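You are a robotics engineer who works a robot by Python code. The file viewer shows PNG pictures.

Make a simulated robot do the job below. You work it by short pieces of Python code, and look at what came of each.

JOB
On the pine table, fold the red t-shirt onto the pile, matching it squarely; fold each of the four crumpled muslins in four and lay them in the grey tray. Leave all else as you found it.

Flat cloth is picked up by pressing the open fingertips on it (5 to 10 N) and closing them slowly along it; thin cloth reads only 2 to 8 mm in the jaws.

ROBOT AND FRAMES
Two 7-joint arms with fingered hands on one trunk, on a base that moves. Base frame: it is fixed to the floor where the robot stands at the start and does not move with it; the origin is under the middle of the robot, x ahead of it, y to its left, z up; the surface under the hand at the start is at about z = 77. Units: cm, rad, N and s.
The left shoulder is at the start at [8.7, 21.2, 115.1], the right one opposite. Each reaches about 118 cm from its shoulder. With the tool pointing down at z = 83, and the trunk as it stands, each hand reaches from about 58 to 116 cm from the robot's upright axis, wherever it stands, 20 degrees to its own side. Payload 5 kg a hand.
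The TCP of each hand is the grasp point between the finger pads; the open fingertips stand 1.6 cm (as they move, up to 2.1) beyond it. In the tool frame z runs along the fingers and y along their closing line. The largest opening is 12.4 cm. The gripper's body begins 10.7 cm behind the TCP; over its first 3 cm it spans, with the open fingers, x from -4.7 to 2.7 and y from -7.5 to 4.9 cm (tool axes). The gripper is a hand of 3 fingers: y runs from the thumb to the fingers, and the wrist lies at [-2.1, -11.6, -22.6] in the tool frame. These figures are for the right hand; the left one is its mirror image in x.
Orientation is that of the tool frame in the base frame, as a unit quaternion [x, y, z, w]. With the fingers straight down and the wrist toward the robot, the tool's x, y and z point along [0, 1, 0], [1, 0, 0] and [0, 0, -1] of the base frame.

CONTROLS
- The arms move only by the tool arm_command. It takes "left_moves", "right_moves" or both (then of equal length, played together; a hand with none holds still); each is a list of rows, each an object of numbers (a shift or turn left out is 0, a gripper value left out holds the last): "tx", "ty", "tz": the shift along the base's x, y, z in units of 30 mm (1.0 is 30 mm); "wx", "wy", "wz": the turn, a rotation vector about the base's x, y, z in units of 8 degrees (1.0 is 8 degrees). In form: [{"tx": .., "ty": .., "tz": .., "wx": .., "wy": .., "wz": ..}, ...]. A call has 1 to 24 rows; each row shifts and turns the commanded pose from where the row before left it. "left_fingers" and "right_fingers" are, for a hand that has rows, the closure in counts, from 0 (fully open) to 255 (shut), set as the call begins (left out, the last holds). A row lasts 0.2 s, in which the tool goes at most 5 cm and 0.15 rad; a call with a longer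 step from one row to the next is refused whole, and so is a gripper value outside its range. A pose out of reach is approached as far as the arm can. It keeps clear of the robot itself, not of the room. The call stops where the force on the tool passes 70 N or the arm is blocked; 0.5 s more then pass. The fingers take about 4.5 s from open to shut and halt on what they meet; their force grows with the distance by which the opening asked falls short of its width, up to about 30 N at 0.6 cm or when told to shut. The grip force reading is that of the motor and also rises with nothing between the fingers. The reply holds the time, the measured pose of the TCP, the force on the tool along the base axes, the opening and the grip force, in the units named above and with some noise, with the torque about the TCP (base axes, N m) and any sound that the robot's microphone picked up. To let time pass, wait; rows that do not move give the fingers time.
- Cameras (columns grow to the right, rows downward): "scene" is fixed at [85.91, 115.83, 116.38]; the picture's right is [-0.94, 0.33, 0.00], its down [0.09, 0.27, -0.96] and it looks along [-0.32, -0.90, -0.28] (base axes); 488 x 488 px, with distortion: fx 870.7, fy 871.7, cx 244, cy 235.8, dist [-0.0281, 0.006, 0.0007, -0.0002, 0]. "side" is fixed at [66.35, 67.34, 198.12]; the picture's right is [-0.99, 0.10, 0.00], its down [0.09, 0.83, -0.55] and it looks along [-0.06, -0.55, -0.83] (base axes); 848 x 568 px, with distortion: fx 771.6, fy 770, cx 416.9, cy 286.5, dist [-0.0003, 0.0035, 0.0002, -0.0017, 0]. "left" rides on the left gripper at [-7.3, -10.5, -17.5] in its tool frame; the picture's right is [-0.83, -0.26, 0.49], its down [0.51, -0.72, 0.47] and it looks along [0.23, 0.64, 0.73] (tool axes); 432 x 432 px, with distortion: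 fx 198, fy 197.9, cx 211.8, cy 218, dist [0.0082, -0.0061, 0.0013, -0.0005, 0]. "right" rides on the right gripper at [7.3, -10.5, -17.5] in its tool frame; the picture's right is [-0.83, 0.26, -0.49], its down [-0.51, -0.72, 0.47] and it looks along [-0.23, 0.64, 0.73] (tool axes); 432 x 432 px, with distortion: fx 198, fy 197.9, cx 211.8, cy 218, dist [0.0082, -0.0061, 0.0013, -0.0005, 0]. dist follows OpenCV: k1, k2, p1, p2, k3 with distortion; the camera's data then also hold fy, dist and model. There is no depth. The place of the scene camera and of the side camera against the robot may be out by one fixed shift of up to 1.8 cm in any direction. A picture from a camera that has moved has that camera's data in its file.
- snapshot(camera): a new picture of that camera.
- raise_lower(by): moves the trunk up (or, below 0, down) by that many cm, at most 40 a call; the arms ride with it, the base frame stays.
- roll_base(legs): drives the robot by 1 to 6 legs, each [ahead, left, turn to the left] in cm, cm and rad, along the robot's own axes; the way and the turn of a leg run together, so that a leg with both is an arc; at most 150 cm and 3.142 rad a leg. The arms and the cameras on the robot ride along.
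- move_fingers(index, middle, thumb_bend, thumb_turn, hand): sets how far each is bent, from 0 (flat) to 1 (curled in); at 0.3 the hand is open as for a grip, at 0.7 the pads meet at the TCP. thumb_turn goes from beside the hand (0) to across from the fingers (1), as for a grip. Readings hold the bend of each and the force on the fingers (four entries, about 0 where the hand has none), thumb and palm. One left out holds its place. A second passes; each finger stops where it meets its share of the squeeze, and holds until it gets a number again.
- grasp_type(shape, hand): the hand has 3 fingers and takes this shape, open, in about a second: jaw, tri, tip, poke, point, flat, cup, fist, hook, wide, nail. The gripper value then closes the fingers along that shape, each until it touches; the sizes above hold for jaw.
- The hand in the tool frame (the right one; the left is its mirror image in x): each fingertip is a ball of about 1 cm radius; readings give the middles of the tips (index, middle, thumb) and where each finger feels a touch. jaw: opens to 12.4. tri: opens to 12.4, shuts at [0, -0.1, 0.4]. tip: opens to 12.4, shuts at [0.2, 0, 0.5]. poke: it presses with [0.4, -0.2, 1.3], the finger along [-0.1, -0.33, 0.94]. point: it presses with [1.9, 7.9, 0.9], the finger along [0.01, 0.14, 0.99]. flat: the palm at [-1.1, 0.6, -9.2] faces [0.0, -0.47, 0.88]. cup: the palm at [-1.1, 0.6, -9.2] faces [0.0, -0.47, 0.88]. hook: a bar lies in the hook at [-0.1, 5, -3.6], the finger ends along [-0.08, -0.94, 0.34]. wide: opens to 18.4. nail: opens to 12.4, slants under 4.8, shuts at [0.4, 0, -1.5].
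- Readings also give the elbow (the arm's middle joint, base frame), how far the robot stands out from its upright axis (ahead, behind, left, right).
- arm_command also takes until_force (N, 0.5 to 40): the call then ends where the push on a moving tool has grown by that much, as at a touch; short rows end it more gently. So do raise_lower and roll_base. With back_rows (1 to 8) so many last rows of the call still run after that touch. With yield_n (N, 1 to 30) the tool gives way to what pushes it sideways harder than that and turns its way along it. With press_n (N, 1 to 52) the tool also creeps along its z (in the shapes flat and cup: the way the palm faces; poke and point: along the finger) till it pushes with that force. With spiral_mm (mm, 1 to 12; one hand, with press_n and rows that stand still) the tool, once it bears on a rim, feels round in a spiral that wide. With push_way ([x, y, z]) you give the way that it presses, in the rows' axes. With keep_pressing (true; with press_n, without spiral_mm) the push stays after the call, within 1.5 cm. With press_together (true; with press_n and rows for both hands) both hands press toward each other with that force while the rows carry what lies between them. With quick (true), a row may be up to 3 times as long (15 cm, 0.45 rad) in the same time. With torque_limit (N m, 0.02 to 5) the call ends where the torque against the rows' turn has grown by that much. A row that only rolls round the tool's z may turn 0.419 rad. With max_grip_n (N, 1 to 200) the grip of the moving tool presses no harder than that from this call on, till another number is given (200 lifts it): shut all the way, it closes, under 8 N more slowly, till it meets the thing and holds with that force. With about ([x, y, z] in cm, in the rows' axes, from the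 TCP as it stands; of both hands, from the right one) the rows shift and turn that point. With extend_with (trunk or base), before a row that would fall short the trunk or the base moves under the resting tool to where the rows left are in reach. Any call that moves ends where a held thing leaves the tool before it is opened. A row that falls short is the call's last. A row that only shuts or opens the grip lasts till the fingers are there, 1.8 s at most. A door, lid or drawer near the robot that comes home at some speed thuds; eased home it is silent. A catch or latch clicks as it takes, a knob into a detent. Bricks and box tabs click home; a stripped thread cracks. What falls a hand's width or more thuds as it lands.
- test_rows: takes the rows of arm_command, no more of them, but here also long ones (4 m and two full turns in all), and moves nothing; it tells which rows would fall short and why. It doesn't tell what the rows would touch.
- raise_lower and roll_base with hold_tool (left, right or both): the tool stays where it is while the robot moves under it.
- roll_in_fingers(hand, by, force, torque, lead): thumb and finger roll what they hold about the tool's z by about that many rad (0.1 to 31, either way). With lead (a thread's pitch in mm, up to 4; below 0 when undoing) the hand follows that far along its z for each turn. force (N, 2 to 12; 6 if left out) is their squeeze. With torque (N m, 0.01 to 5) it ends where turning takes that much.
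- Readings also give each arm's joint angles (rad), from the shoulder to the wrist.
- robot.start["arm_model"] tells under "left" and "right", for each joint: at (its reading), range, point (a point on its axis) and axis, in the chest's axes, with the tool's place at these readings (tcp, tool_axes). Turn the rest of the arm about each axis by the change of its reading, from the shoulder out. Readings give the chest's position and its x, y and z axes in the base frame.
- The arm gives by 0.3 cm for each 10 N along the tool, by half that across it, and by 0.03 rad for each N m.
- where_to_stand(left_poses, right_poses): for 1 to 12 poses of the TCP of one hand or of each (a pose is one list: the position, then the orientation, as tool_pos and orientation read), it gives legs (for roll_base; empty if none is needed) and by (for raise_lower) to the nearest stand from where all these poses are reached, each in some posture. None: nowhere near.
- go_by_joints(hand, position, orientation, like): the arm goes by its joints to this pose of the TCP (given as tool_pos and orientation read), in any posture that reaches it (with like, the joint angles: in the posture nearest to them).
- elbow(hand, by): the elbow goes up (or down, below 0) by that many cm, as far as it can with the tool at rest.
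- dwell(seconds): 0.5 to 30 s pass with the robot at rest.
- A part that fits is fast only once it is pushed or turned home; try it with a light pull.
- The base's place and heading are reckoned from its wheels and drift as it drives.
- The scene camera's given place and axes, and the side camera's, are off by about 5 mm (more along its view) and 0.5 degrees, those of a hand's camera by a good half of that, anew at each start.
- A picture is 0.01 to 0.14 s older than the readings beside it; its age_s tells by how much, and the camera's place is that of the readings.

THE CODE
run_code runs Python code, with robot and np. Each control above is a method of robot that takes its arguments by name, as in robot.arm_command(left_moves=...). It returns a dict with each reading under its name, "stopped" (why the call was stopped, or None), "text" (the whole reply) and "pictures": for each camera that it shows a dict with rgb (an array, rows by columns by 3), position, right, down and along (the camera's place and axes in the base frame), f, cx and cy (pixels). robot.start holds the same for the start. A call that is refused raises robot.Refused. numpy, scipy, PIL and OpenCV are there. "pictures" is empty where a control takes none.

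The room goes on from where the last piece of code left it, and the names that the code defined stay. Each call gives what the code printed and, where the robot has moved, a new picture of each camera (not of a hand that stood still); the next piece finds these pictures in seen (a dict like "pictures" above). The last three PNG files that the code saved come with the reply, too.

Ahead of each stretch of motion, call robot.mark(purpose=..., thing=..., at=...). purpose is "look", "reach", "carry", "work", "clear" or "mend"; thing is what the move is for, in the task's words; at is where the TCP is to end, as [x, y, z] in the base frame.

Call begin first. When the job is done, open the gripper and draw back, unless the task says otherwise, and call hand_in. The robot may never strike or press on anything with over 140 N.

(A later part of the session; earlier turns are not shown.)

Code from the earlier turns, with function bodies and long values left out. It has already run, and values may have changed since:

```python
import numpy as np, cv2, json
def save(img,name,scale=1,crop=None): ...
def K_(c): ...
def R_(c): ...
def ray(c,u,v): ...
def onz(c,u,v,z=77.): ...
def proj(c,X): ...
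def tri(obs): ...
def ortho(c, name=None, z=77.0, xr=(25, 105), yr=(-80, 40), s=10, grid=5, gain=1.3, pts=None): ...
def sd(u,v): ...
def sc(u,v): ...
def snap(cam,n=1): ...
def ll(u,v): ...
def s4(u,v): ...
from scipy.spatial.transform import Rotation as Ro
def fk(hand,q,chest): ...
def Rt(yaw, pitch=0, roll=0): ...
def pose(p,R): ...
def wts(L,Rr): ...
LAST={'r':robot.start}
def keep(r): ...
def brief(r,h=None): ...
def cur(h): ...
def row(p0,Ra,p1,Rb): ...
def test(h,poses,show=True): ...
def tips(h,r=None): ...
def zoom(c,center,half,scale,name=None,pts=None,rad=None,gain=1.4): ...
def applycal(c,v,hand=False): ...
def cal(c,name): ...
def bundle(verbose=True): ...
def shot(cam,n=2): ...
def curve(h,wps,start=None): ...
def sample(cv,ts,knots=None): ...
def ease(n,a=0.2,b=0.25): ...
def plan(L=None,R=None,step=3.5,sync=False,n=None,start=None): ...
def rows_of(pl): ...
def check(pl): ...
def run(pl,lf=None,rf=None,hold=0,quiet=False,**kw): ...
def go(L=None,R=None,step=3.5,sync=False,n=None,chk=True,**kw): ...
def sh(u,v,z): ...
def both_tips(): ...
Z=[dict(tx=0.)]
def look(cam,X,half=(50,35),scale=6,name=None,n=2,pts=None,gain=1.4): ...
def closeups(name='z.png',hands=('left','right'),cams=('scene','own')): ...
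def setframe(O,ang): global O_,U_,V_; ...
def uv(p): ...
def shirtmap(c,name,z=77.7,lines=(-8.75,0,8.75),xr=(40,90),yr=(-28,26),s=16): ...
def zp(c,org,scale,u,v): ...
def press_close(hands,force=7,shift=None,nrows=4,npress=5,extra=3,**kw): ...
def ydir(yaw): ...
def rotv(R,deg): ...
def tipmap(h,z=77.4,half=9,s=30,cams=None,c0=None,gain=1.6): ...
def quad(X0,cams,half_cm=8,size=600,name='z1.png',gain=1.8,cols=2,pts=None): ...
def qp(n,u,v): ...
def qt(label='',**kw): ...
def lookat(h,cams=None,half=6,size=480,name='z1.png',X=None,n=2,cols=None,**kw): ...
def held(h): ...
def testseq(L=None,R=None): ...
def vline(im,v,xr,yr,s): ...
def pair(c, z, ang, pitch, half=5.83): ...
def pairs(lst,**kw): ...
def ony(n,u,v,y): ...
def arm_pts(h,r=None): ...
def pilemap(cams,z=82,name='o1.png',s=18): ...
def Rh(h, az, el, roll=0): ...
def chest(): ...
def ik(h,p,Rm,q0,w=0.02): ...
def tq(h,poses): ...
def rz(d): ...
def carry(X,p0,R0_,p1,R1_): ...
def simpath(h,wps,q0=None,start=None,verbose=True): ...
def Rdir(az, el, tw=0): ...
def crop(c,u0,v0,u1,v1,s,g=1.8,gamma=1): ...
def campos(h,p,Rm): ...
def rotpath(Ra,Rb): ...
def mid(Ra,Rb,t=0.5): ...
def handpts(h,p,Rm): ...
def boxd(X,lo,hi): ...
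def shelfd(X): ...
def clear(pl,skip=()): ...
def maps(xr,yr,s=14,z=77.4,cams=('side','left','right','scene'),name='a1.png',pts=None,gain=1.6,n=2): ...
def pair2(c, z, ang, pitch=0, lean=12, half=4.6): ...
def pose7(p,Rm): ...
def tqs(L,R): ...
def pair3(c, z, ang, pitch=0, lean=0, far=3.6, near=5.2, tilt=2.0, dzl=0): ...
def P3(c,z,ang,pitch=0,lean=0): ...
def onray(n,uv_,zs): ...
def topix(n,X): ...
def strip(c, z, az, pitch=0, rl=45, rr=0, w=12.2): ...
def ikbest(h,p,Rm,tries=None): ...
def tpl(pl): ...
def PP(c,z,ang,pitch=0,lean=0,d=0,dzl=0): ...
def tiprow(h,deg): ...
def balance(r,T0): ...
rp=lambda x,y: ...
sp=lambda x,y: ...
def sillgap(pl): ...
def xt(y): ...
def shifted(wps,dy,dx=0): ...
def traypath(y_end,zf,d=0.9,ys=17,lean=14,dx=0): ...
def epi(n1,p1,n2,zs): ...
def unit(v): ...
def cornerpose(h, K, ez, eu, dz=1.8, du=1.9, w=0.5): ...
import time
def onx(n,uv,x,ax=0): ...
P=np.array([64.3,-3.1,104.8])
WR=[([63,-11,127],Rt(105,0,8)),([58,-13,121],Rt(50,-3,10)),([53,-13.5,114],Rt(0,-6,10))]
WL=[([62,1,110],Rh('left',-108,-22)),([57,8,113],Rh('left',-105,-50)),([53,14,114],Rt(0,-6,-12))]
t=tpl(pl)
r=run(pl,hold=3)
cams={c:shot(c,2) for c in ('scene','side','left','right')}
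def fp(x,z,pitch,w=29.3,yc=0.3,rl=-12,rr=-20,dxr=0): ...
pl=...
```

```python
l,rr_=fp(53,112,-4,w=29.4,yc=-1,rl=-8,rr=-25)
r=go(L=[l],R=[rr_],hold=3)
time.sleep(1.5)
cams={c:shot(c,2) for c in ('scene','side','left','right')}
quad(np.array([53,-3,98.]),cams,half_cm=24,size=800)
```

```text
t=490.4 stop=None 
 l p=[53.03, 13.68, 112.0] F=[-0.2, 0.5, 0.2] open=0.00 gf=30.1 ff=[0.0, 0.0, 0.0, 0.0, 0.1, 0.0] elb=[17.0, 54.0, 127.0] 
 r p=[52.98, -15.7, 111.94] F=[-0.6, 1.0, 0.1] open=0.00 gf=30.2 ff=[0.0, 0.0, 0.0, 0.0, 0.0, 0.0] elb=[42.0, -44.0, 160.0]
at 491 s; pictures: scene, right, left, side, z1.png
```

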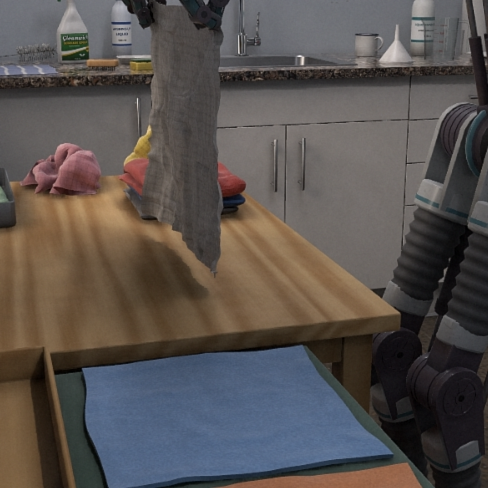

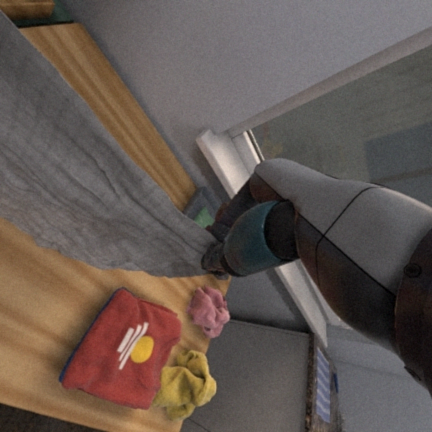

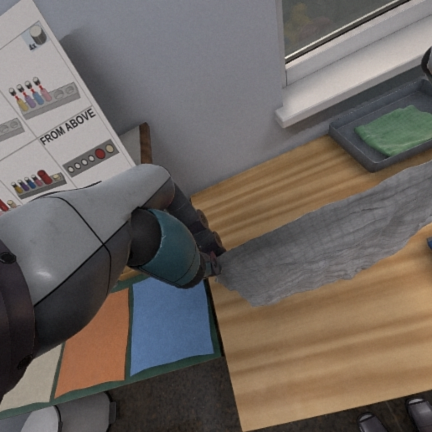

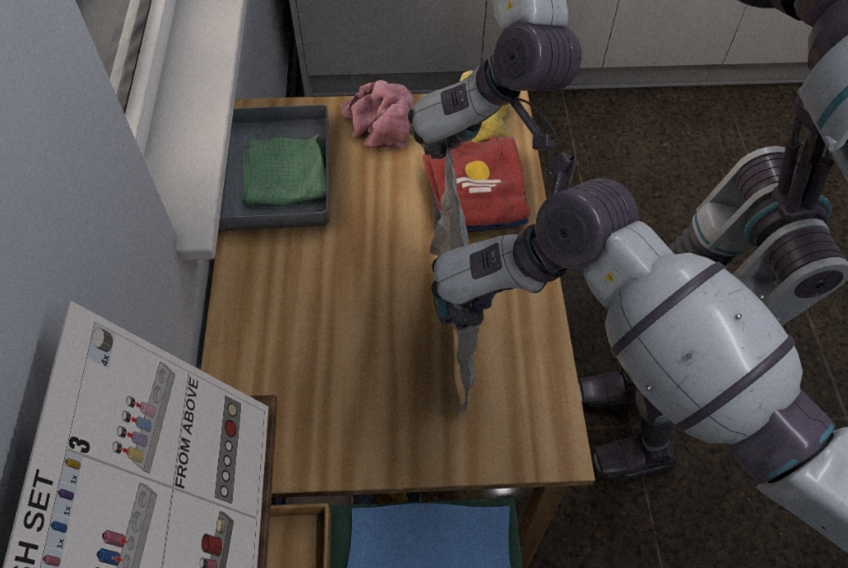

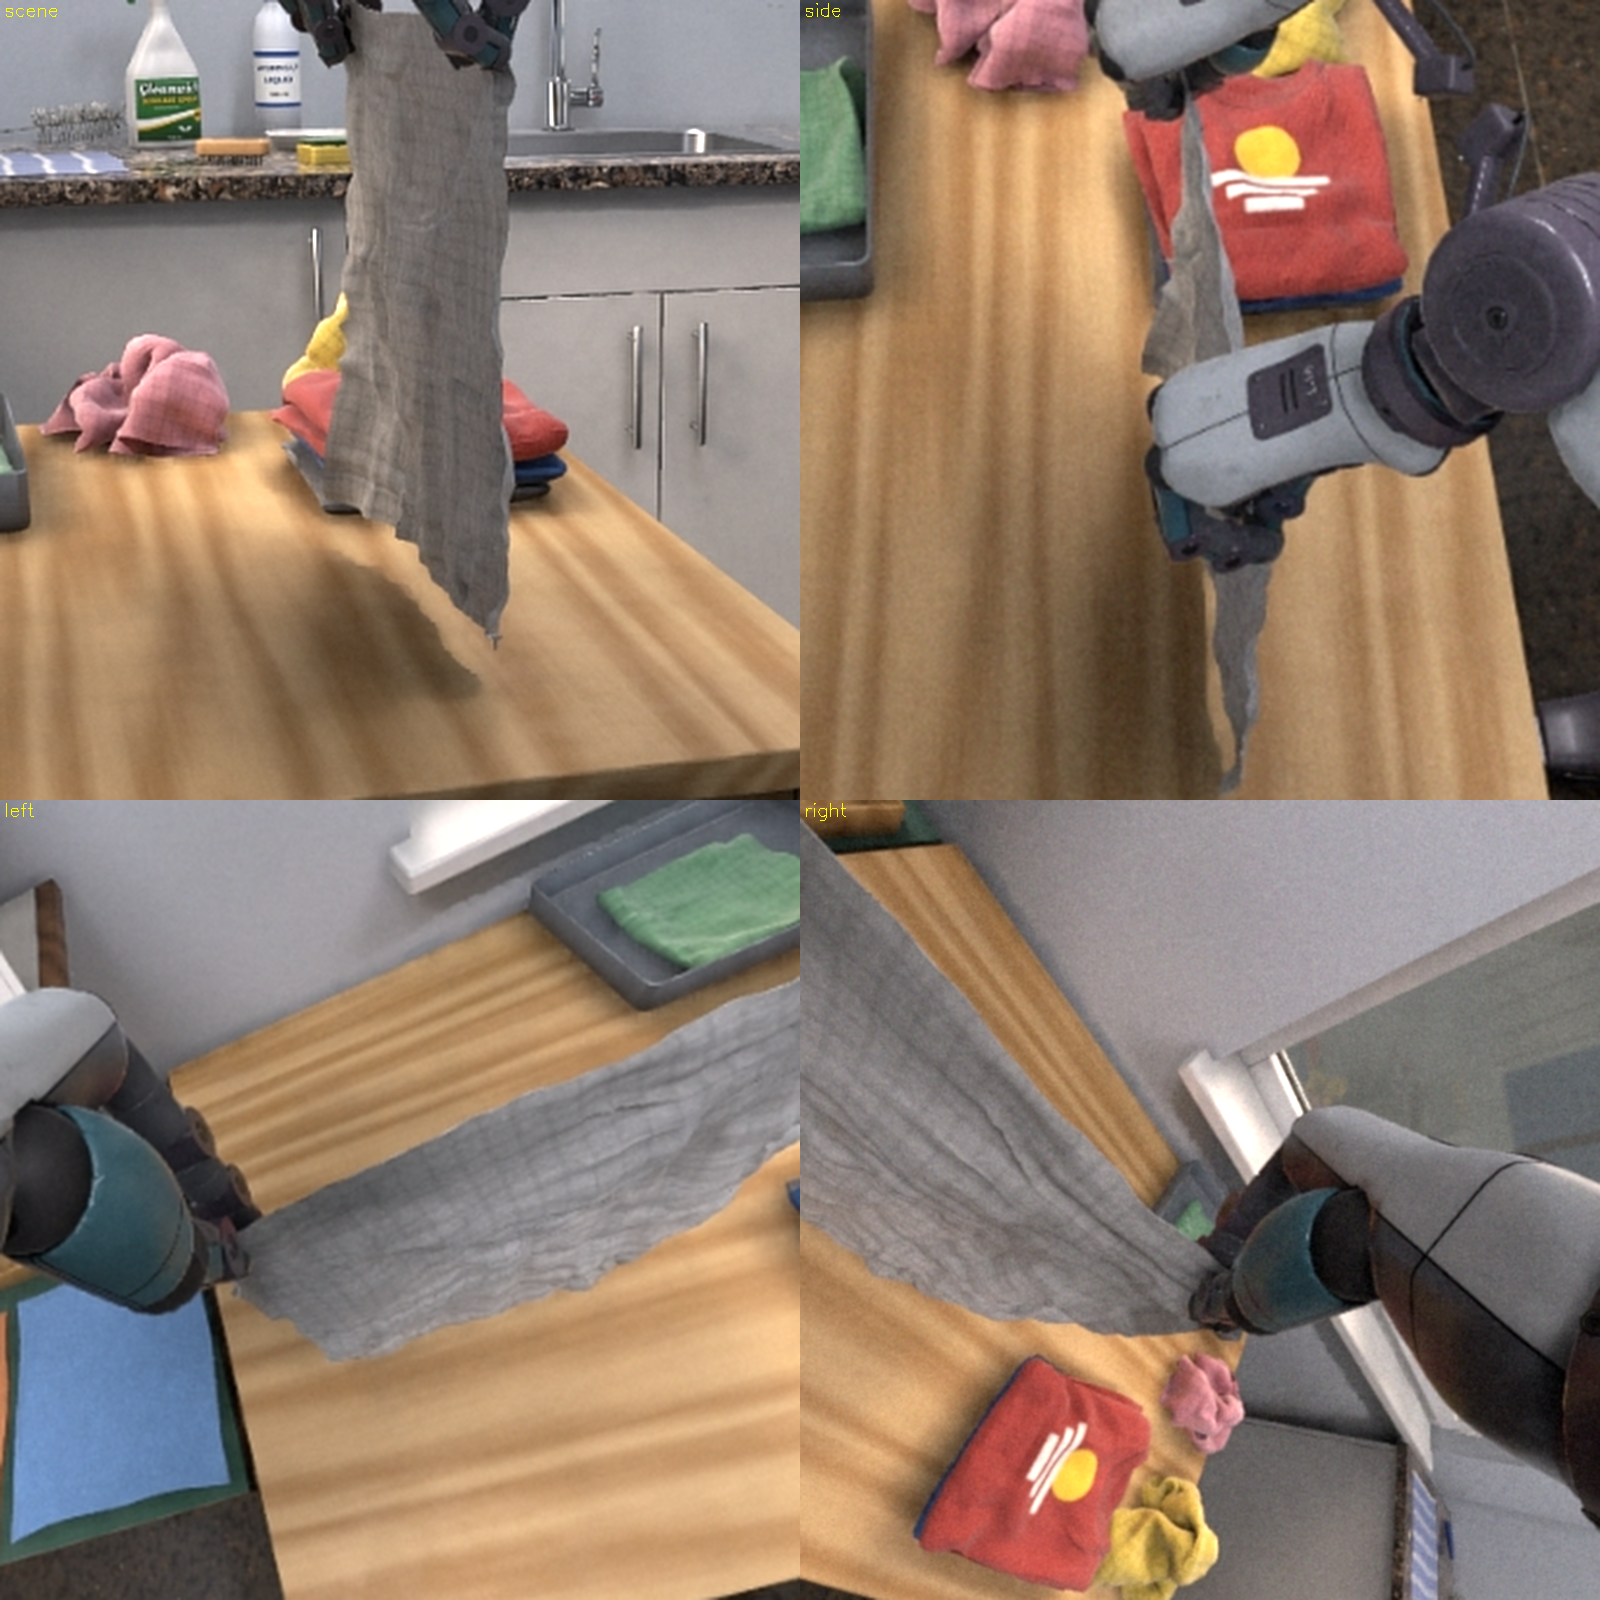

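```python
kw=dict(w=29.5,yc=-1,rl=-8,rr=-24)
S=[fp(55.5,109.8,-3,**kw),fp(60.5,107.0,0,**kw),fp(66.8,101.3,0,**kw),fp(72.8,92.5,5,**kw)]
pl=plan(L=[s[0] for s in S],R=[s[1] for s in S],sync=True,step=2.6); print(tpl(pl)); clear(pl)
r=run(pl,hold=1)
maps((42,82),(-24,22),s=18,cams=('side','left','right','scene'))
```

```text
OK
left {'shelf': (4.4, 'knuckle', 13)}
right {}
t=495.3 stop=None 
 l p=[72.75, 13.75, 92.56] F=[-0.4, 0.5, 0.2] open=0.00 gf=30.1 ff=[0.0, 0.0, 0.0, 0.0, 0.0, 0.0] elb=[24.0, 46.0, 115.0] 
 r p=[72.87, -15.77, 92.44] F=[-0.5, 1.0, 0.1] open=0.00 gf=29.7 ff=[0.1, 0.0, 0.1, 0.1, 0.0, 0.0] elb=[49.0, -44.0, 137.0]
at 495 s; pictures: scene, right, left, side, a1.png
```

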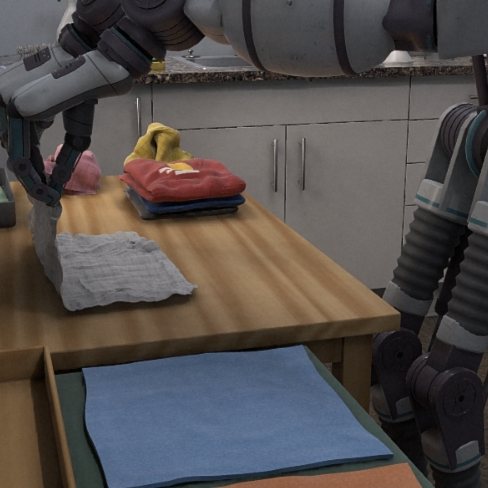

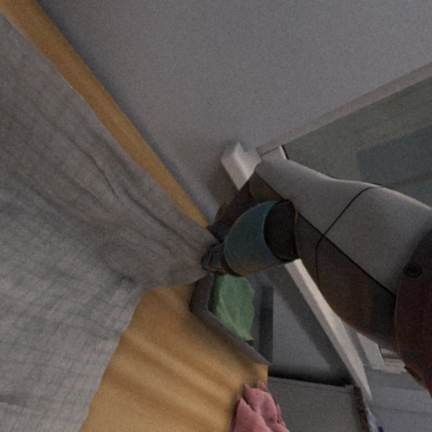

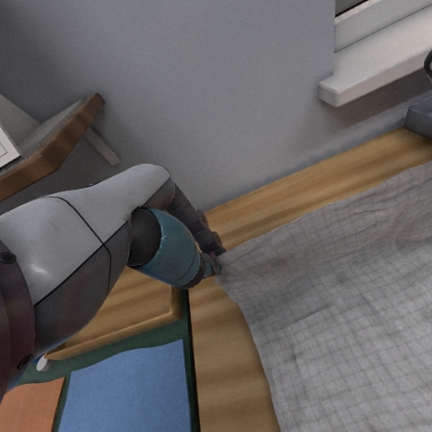

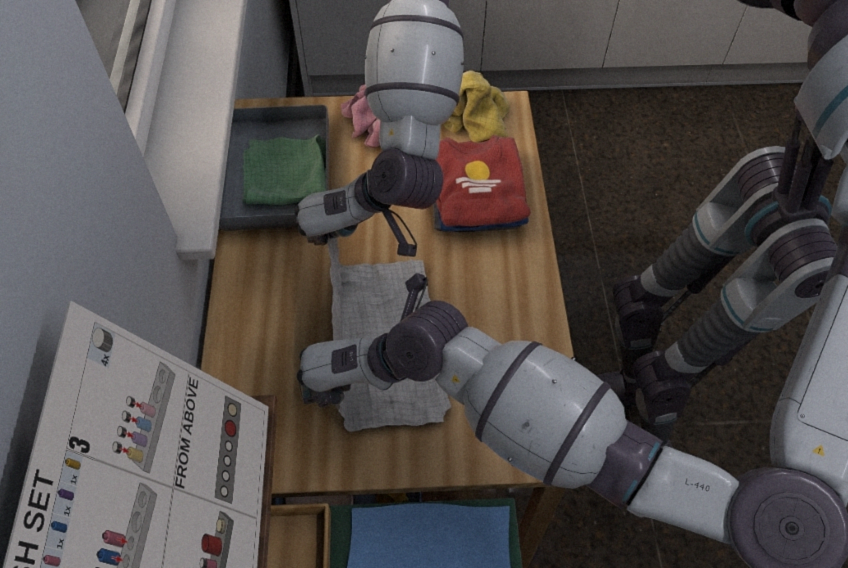

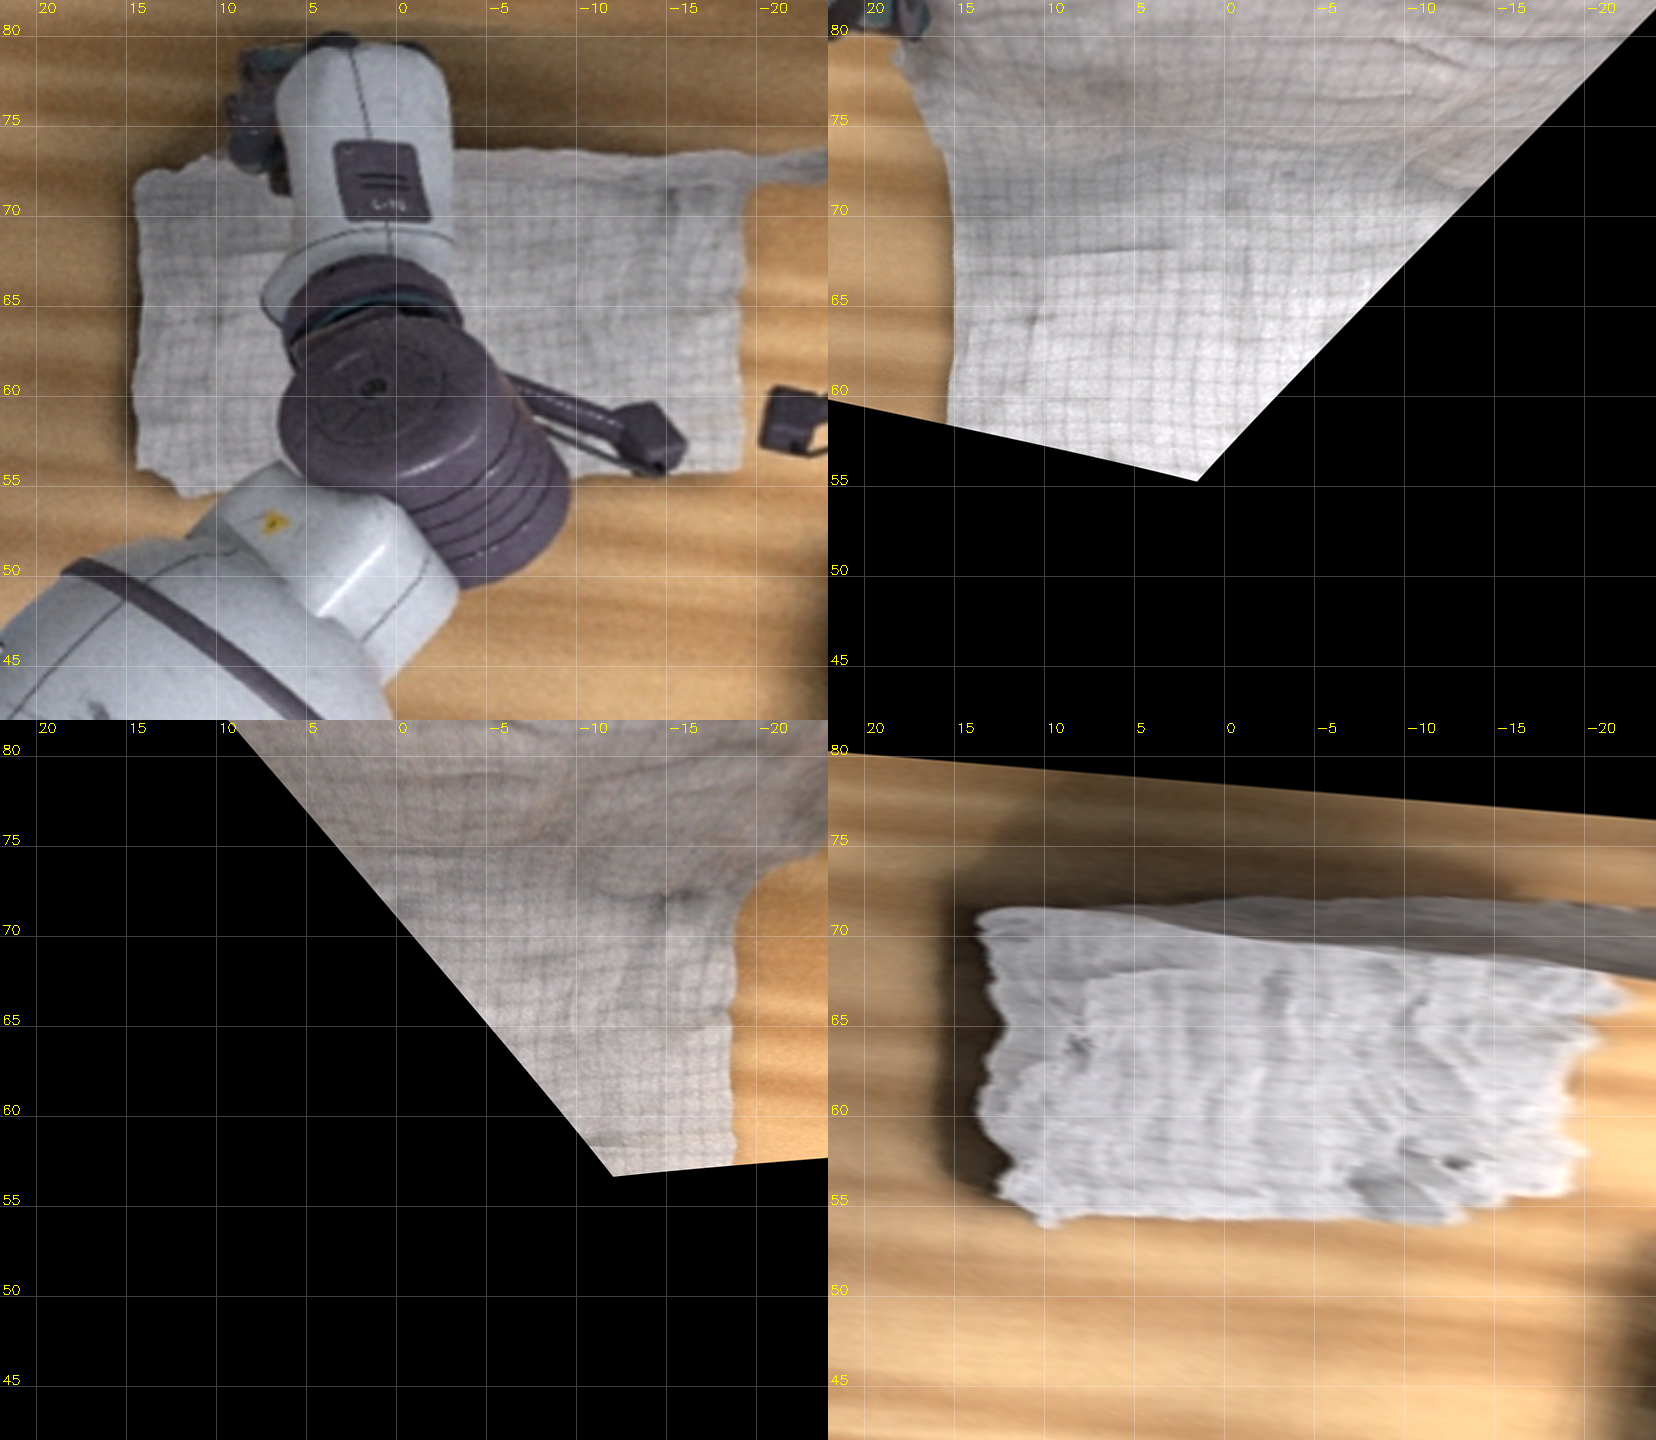

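```python
def fq(xl,xr,z,pitch,yl=13.35,yr=-16.35,rl=-6,rr=-20): return ([xl,yl,z],Rt(0,pitch,rl)),([xr,yr,z],Rt(0,pitch,rr))
S=[fq(68.2,69,90.5,10,13.6,-16,rr=-23),fq(61.5,62.8,86,18),fq(55.7,57.3,81,24)]
pl=plan(L=[s[0] for s in S],R=[s[1] for s in S],sync=True,step=2.4); print(tpl(pl)); clear(pl)
r=run(pl,hold=1)
maps((42,82),(-24,22),s=18,cams=('side','left','right','scene'),z=78)
```

```text
OK
left {'shelf': (4.4, 'knuckle', 0), 'table': (5.5, 'thumb', 11)}
right {'table': (5.2, 'thumb', 11), 'pile': (7.2, 'body', 11)}
t=498.1 stop=None 
 l p=[55.72, 13.35, 80.94] F=[-0.1, 0.1, 0.3] open=0.00 gf=30.4 ff=[0.0, 0.0, 0.1, 0.0, 0.0, 0.1] elb=[8.0, 49.0, 111.0] 
 r p=[57.31, -16.26, 81.04] F=[-0.3, 1.6, 0.5] open=0.00 gf=30.1 ff=[0.0, 0.0, 0.1, 0.0, 0.0, 0.0] elb=[46.0, -46.0, 122.0]
at 498 s; pictures: scene, right, left, side, a1.png
```

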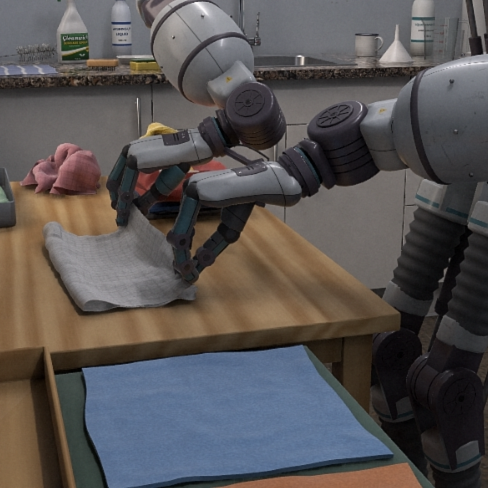

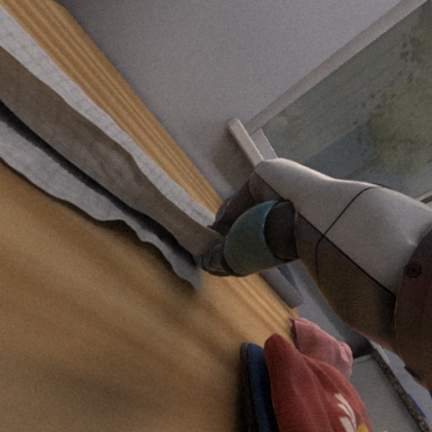

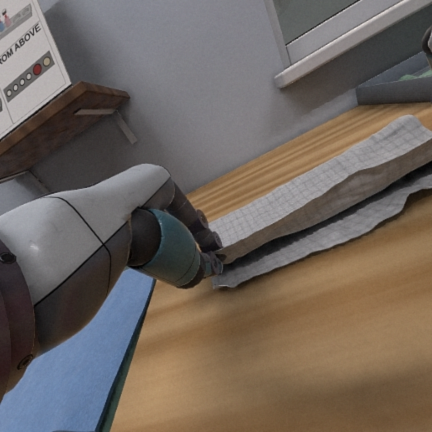

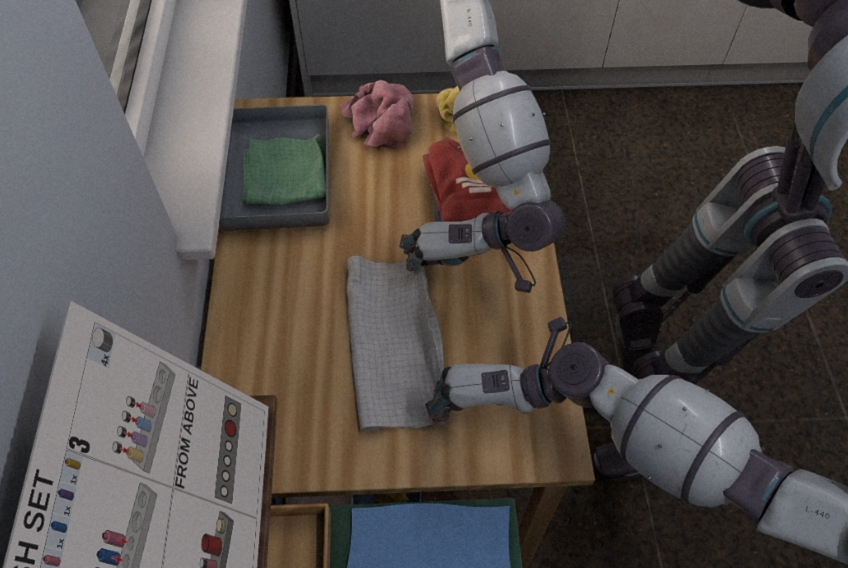

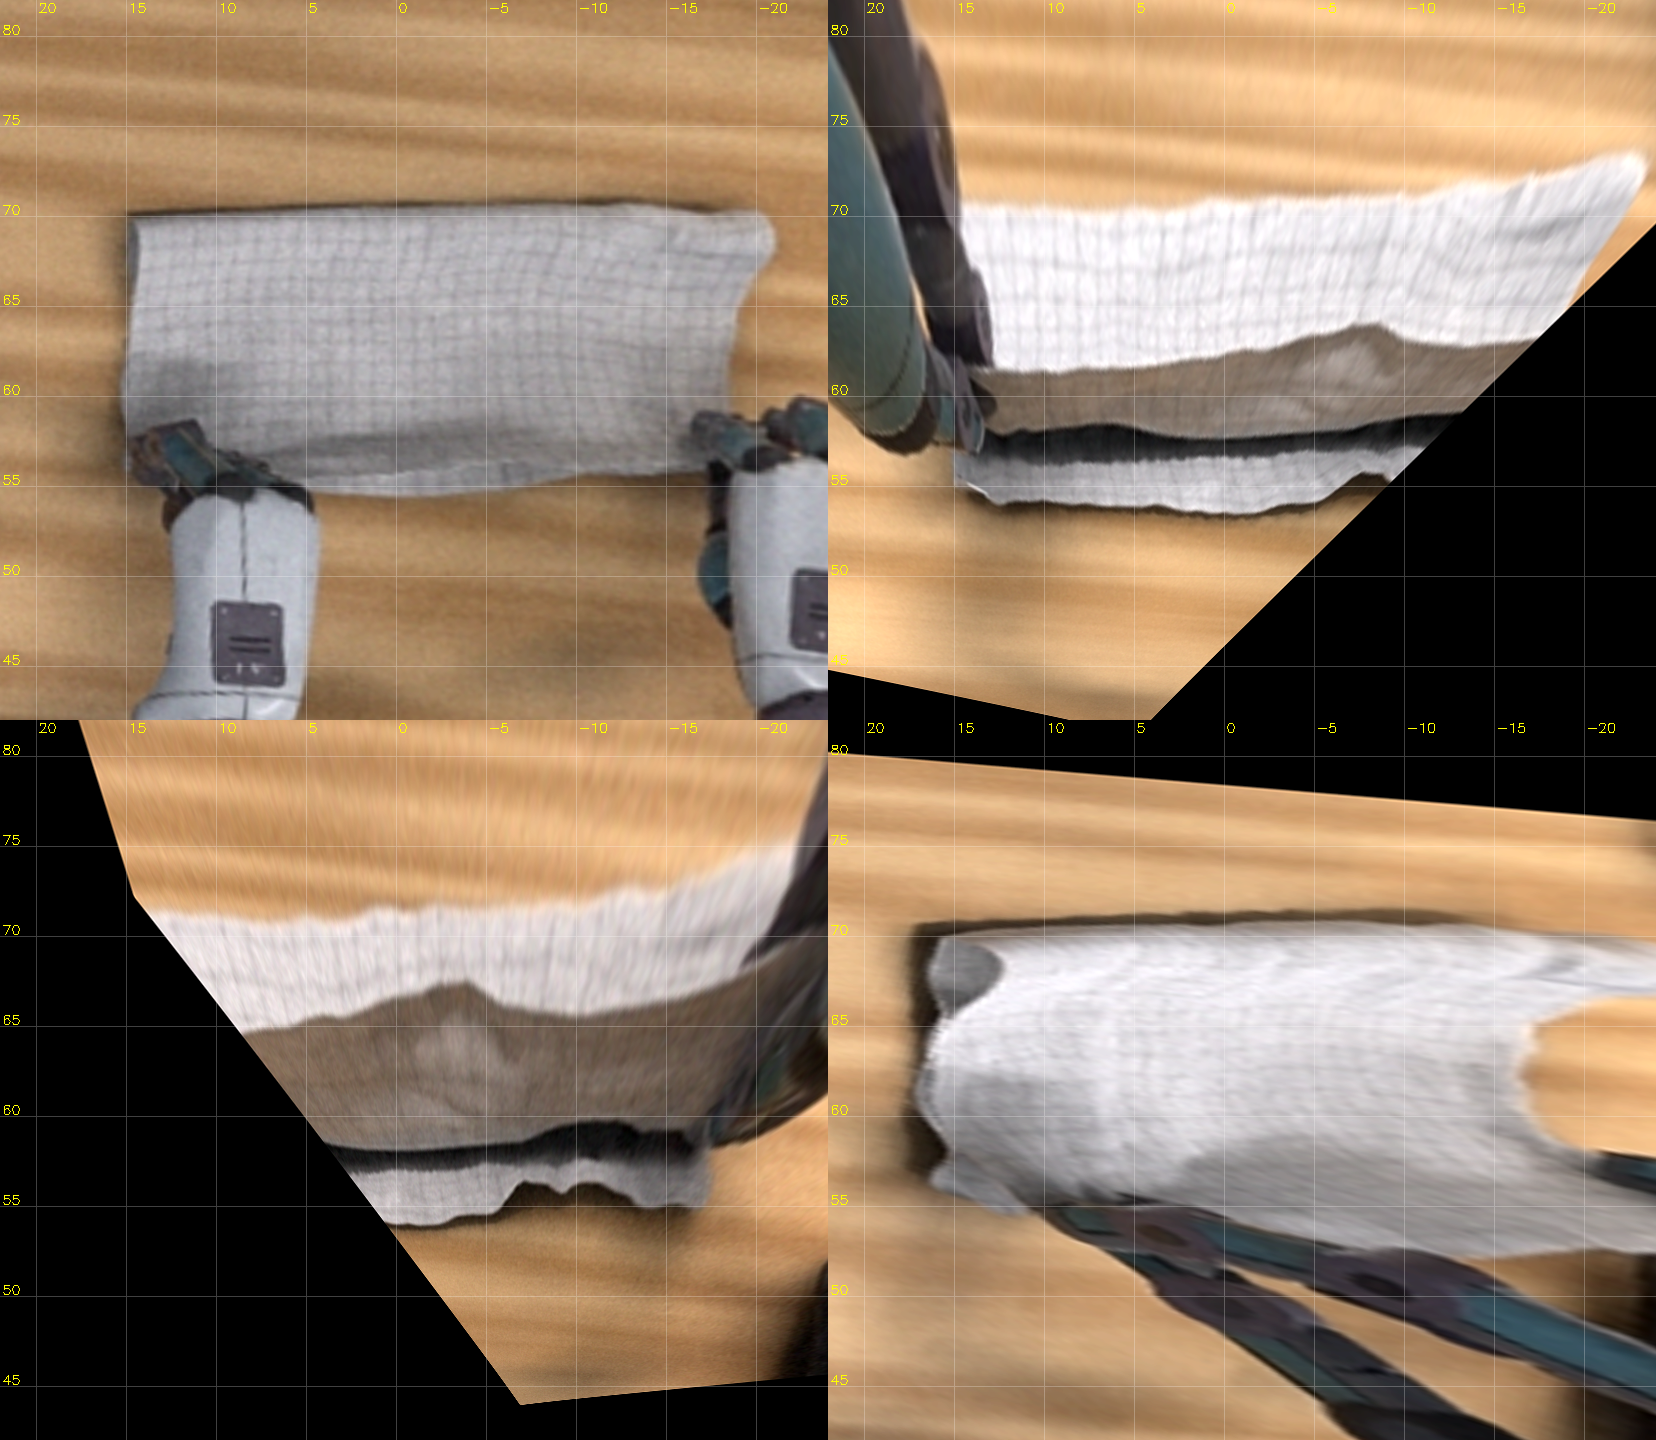

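```python
robot.mark(purpose='clear',thing='white muslin',at=[54,13.4,86])
r=keep(robot.arm_command(left_moves=Z*2,right_moves=Z*2,left_fingers=185,right_fingers=185)); brief(r)
S=[fq(54.4,56.0,82.6,22),fq(53.6,55.2,86,16,rl=-3,rr=-10)]
r=go(L=[s[0] for s in S],R=[s[1] for s in S],sync=True,step=2,hold=2)
time.sleep(1)
maps((42,82),(-24,22),s=18,cams=('side','left','right','scene'),z=78)
```

```text
t=499.3 stop=None 
 l p=[55.7, 13.34, 80.94] F=[-0.1, 0.8, 0.6] open=3.46 gf=0.1 ff=[0.1, 0.0, 0.0, 0.0, 0.0, 0.1] elb=[8.0, 49.0, 111.0] 
 r p=[57.31, -16.3, 81.04] F=[-0.4, 0.8, 0.5] open=3.66 gf=0.0 ff=[0.0, 0.0, 0.0, 0.0, 0.0, 0.0] elb=[46.0, -46.0, 122.0]
t=500.8 stop=None 
 l p=[53.54, 13.34, 85.99] F=[-0.3, 0.8, 0.0] open=3.50 gf=0.1 ff=[0.0, 0.1, 0.0, 0.0, 0.0, 0.1] elb=[10.0, 51.0, 114.0] 
 r p=[55.11, -16.38, 85.98] F=[-0.6, 0.7, 0.3] open=3.60 gf=0.0 ff=[0.0, 0.1, 0.0, 0.0, 0.0, 0.1] elb=[45.0, -52.0, 127.0]
at 501 s; pictures: scene, right, left, side, a1.png
```

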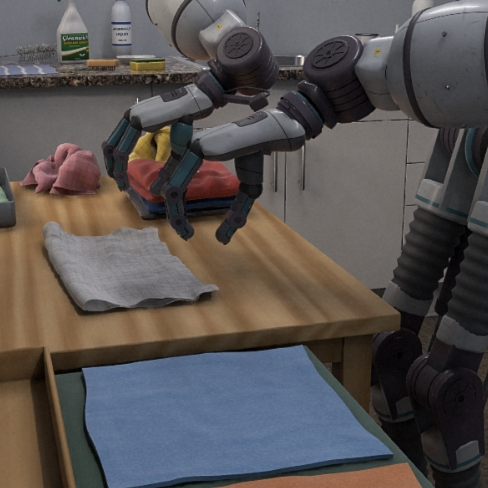

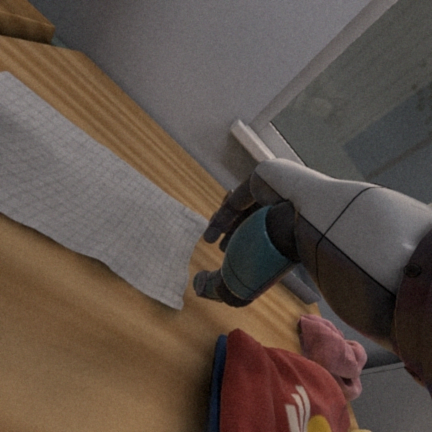

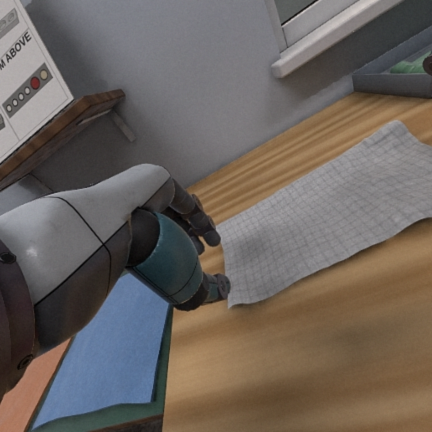

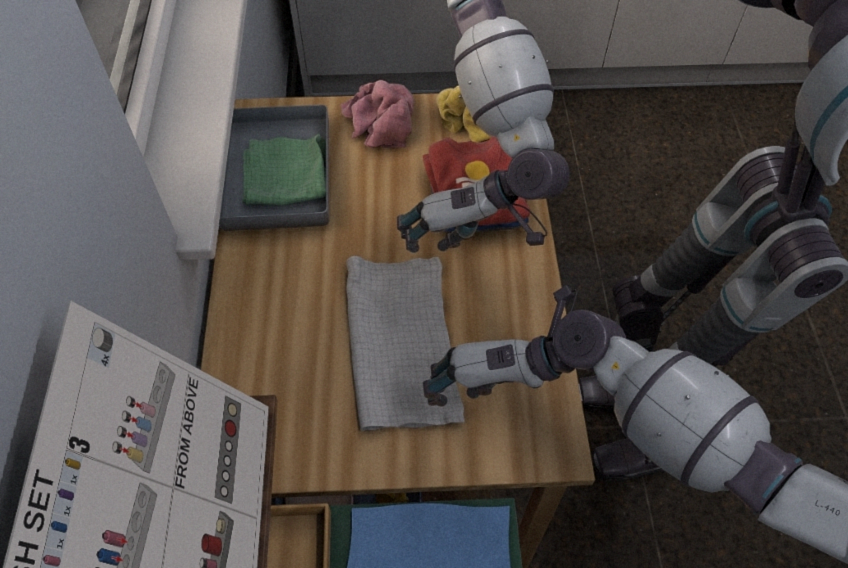

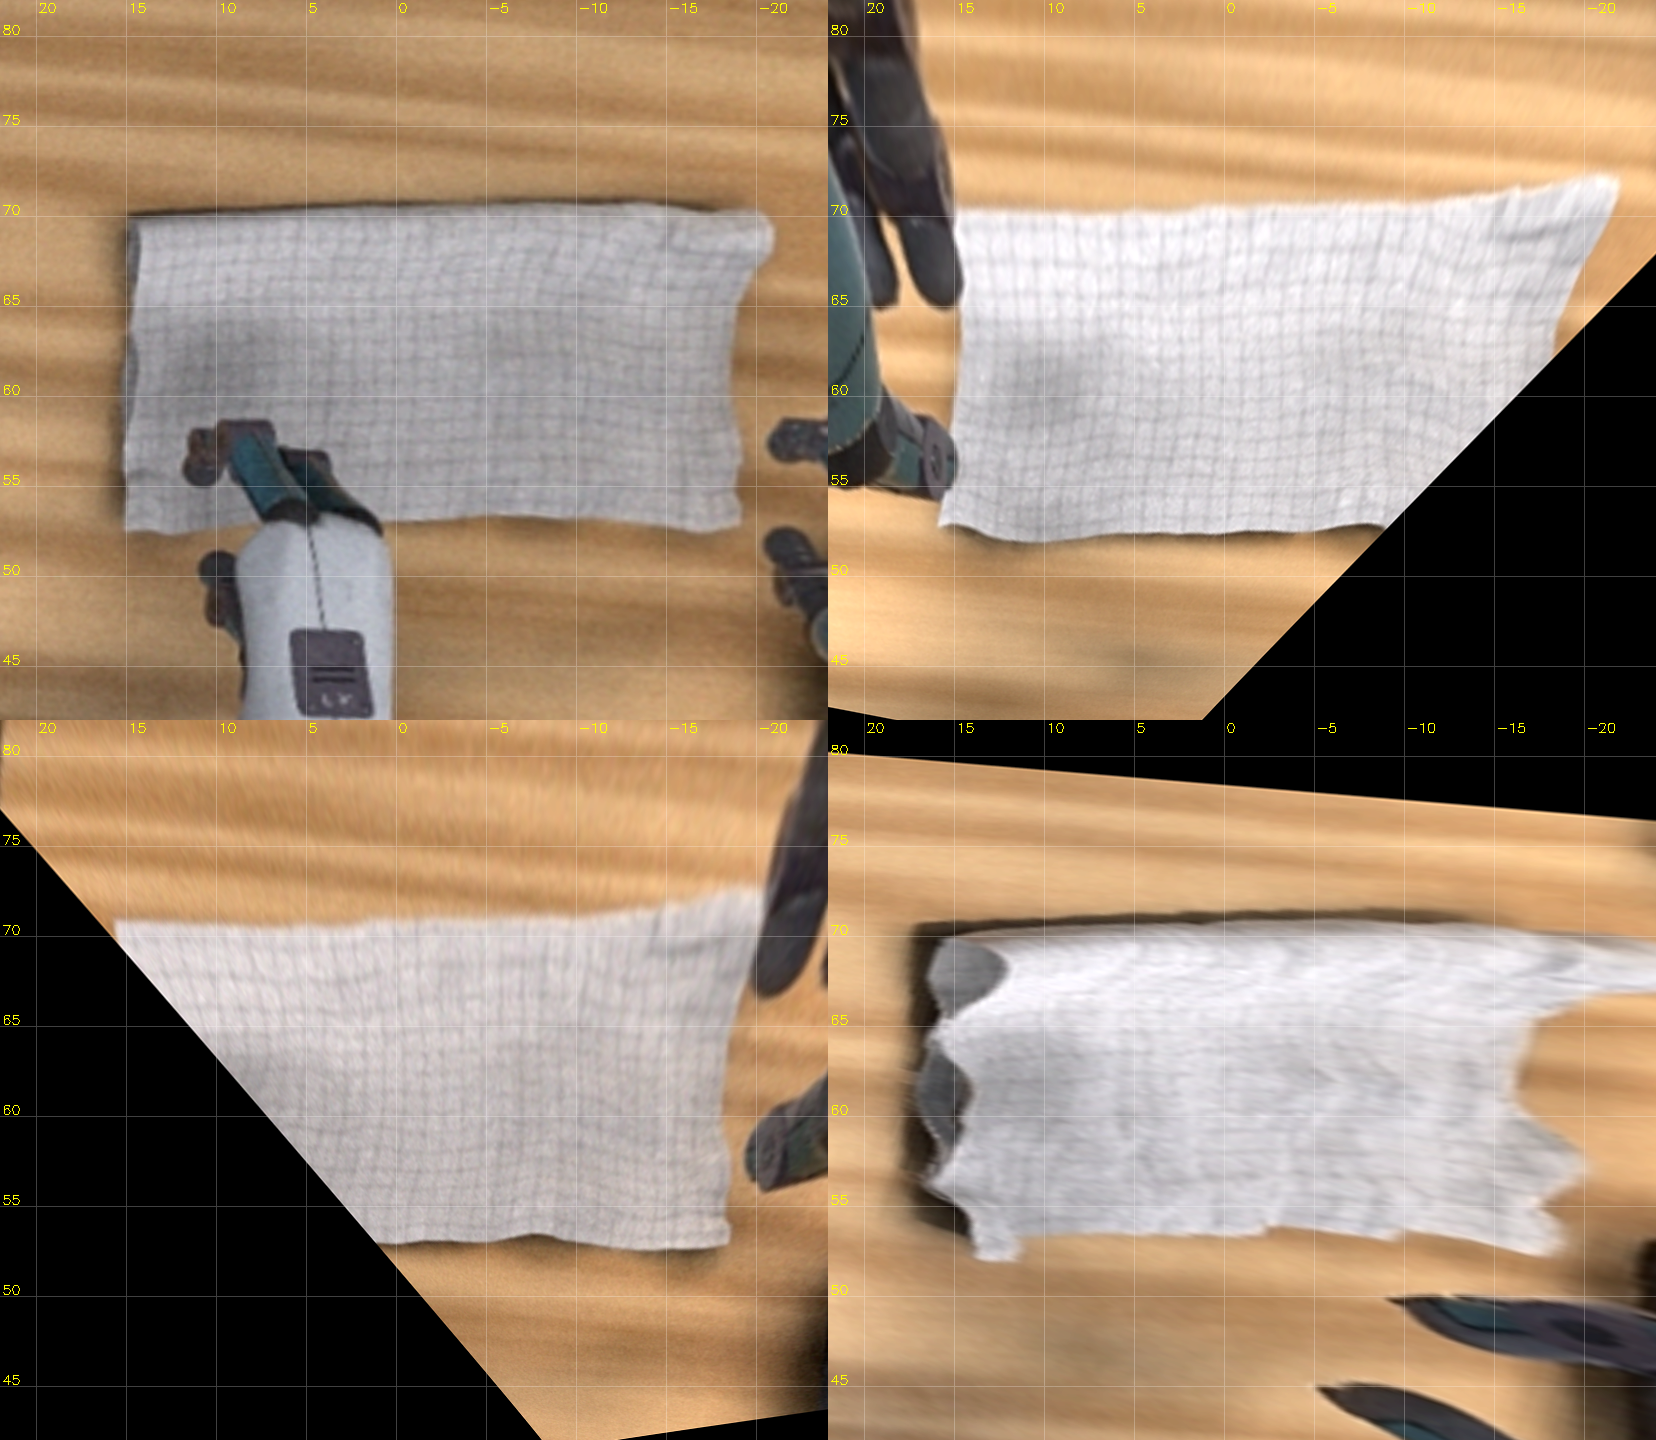

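```python
def PQ(c,z,ang,pitch=0,lean=0,d=0,dzl=0,sk=0.28,tl=0.1,tr=-0.5):
    a=np.radians(ang); U=np.array([np.cos(a),np.sin(a),0]); V=np.array([-U[1],U[0],0]); c=np.array([c[0],c[1],z],float)
    T=Ro.from_rotvec(-np.radians(pitch)*U).as_matrix()@Ro.from_rotvec(-np.radians(lean)*V).as_matrix()
    return (c-(4.5-d/2)*U-sk*V+[0,0,dzl],T@Rt(ang-90,tl)),(c+(4.2-d/2)*U+sk*V,T@Rt(ang+90,tr))
cen=(62.1,-1.85); ang=0.0
robot.mark(purpose='reach',thing='white muslin middle line',at=[57.6,-2.1,79.2])
a1=PQ(cen,84.5,ang,d=-2.5); a2=PQ(cen,81.5,ang,dzl=-0.2)
WL=[([53.8,8.5,88],Rt(-50,6,0)),(a1[0][0]+[0,1,0],a1[0][1]),a2[0]]
WR=[([62.5,-12.5,89],Rt(50,6,0)),(a1[1][0]+[0,-1,0],a1[1][1]),a2[1]]
pl=plan(L=WL,R=WR,sync=True); t=tpl(pl); print(t); clear(pl)
if t=='OK':
    r=run(pl,lf=140,rf=140,hold=3)
    T0=[np.array(r[h+'_torque']) for h in ('left','right')]; print(T0, tips('left'), tips('right'))
    maps((46,78),(-22,18),s=20,cams=('side','left','right','scene'),z=78,pts=np.array([[*tips(h)[i][:2],78] for h in ('left','right') for i in range(3)]))
```

```text
OK
left {}
right {'pile': (7.9, 'thumb', 0)}
t=504.7 stop=None 
 l p=[57.7, -2.12, 81.31] F=[-0.3, 0.8, 0.2] open=5.45 gf=0.2 ff=[0.1, 0.1, 0.0, 0.0, 0.0, 0.0] elb=[32.0, 41.0, 116.0] 
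 r p=[66.36, -1.57, 81.53] F=[-0.8, 0.4, 0.2] open=5.51 gf=0.1 ff=[0.1, 0.0, 0.0, 0.1, 0.0, 0.0] elb=[50.0, -37.0, 137.0]
[array([-0.1 , -0.06,  0.05]), array([-0.04, -0.1 , -0.08])] [[56.94859689 -5.9056364  80.80875114]
 [59.14872768 -5.96129682 80.80361391]
 [57.61291293  1.68771036 81.02936207]] [[65.64322952  2.03568246 80.90815268]
 [67.81386671  2.17732464 80.93206219]
 [66.34408133 -5.44256933 81.33647133]]
at 505 s; pictures: scene, right, left, side, a1.png
```

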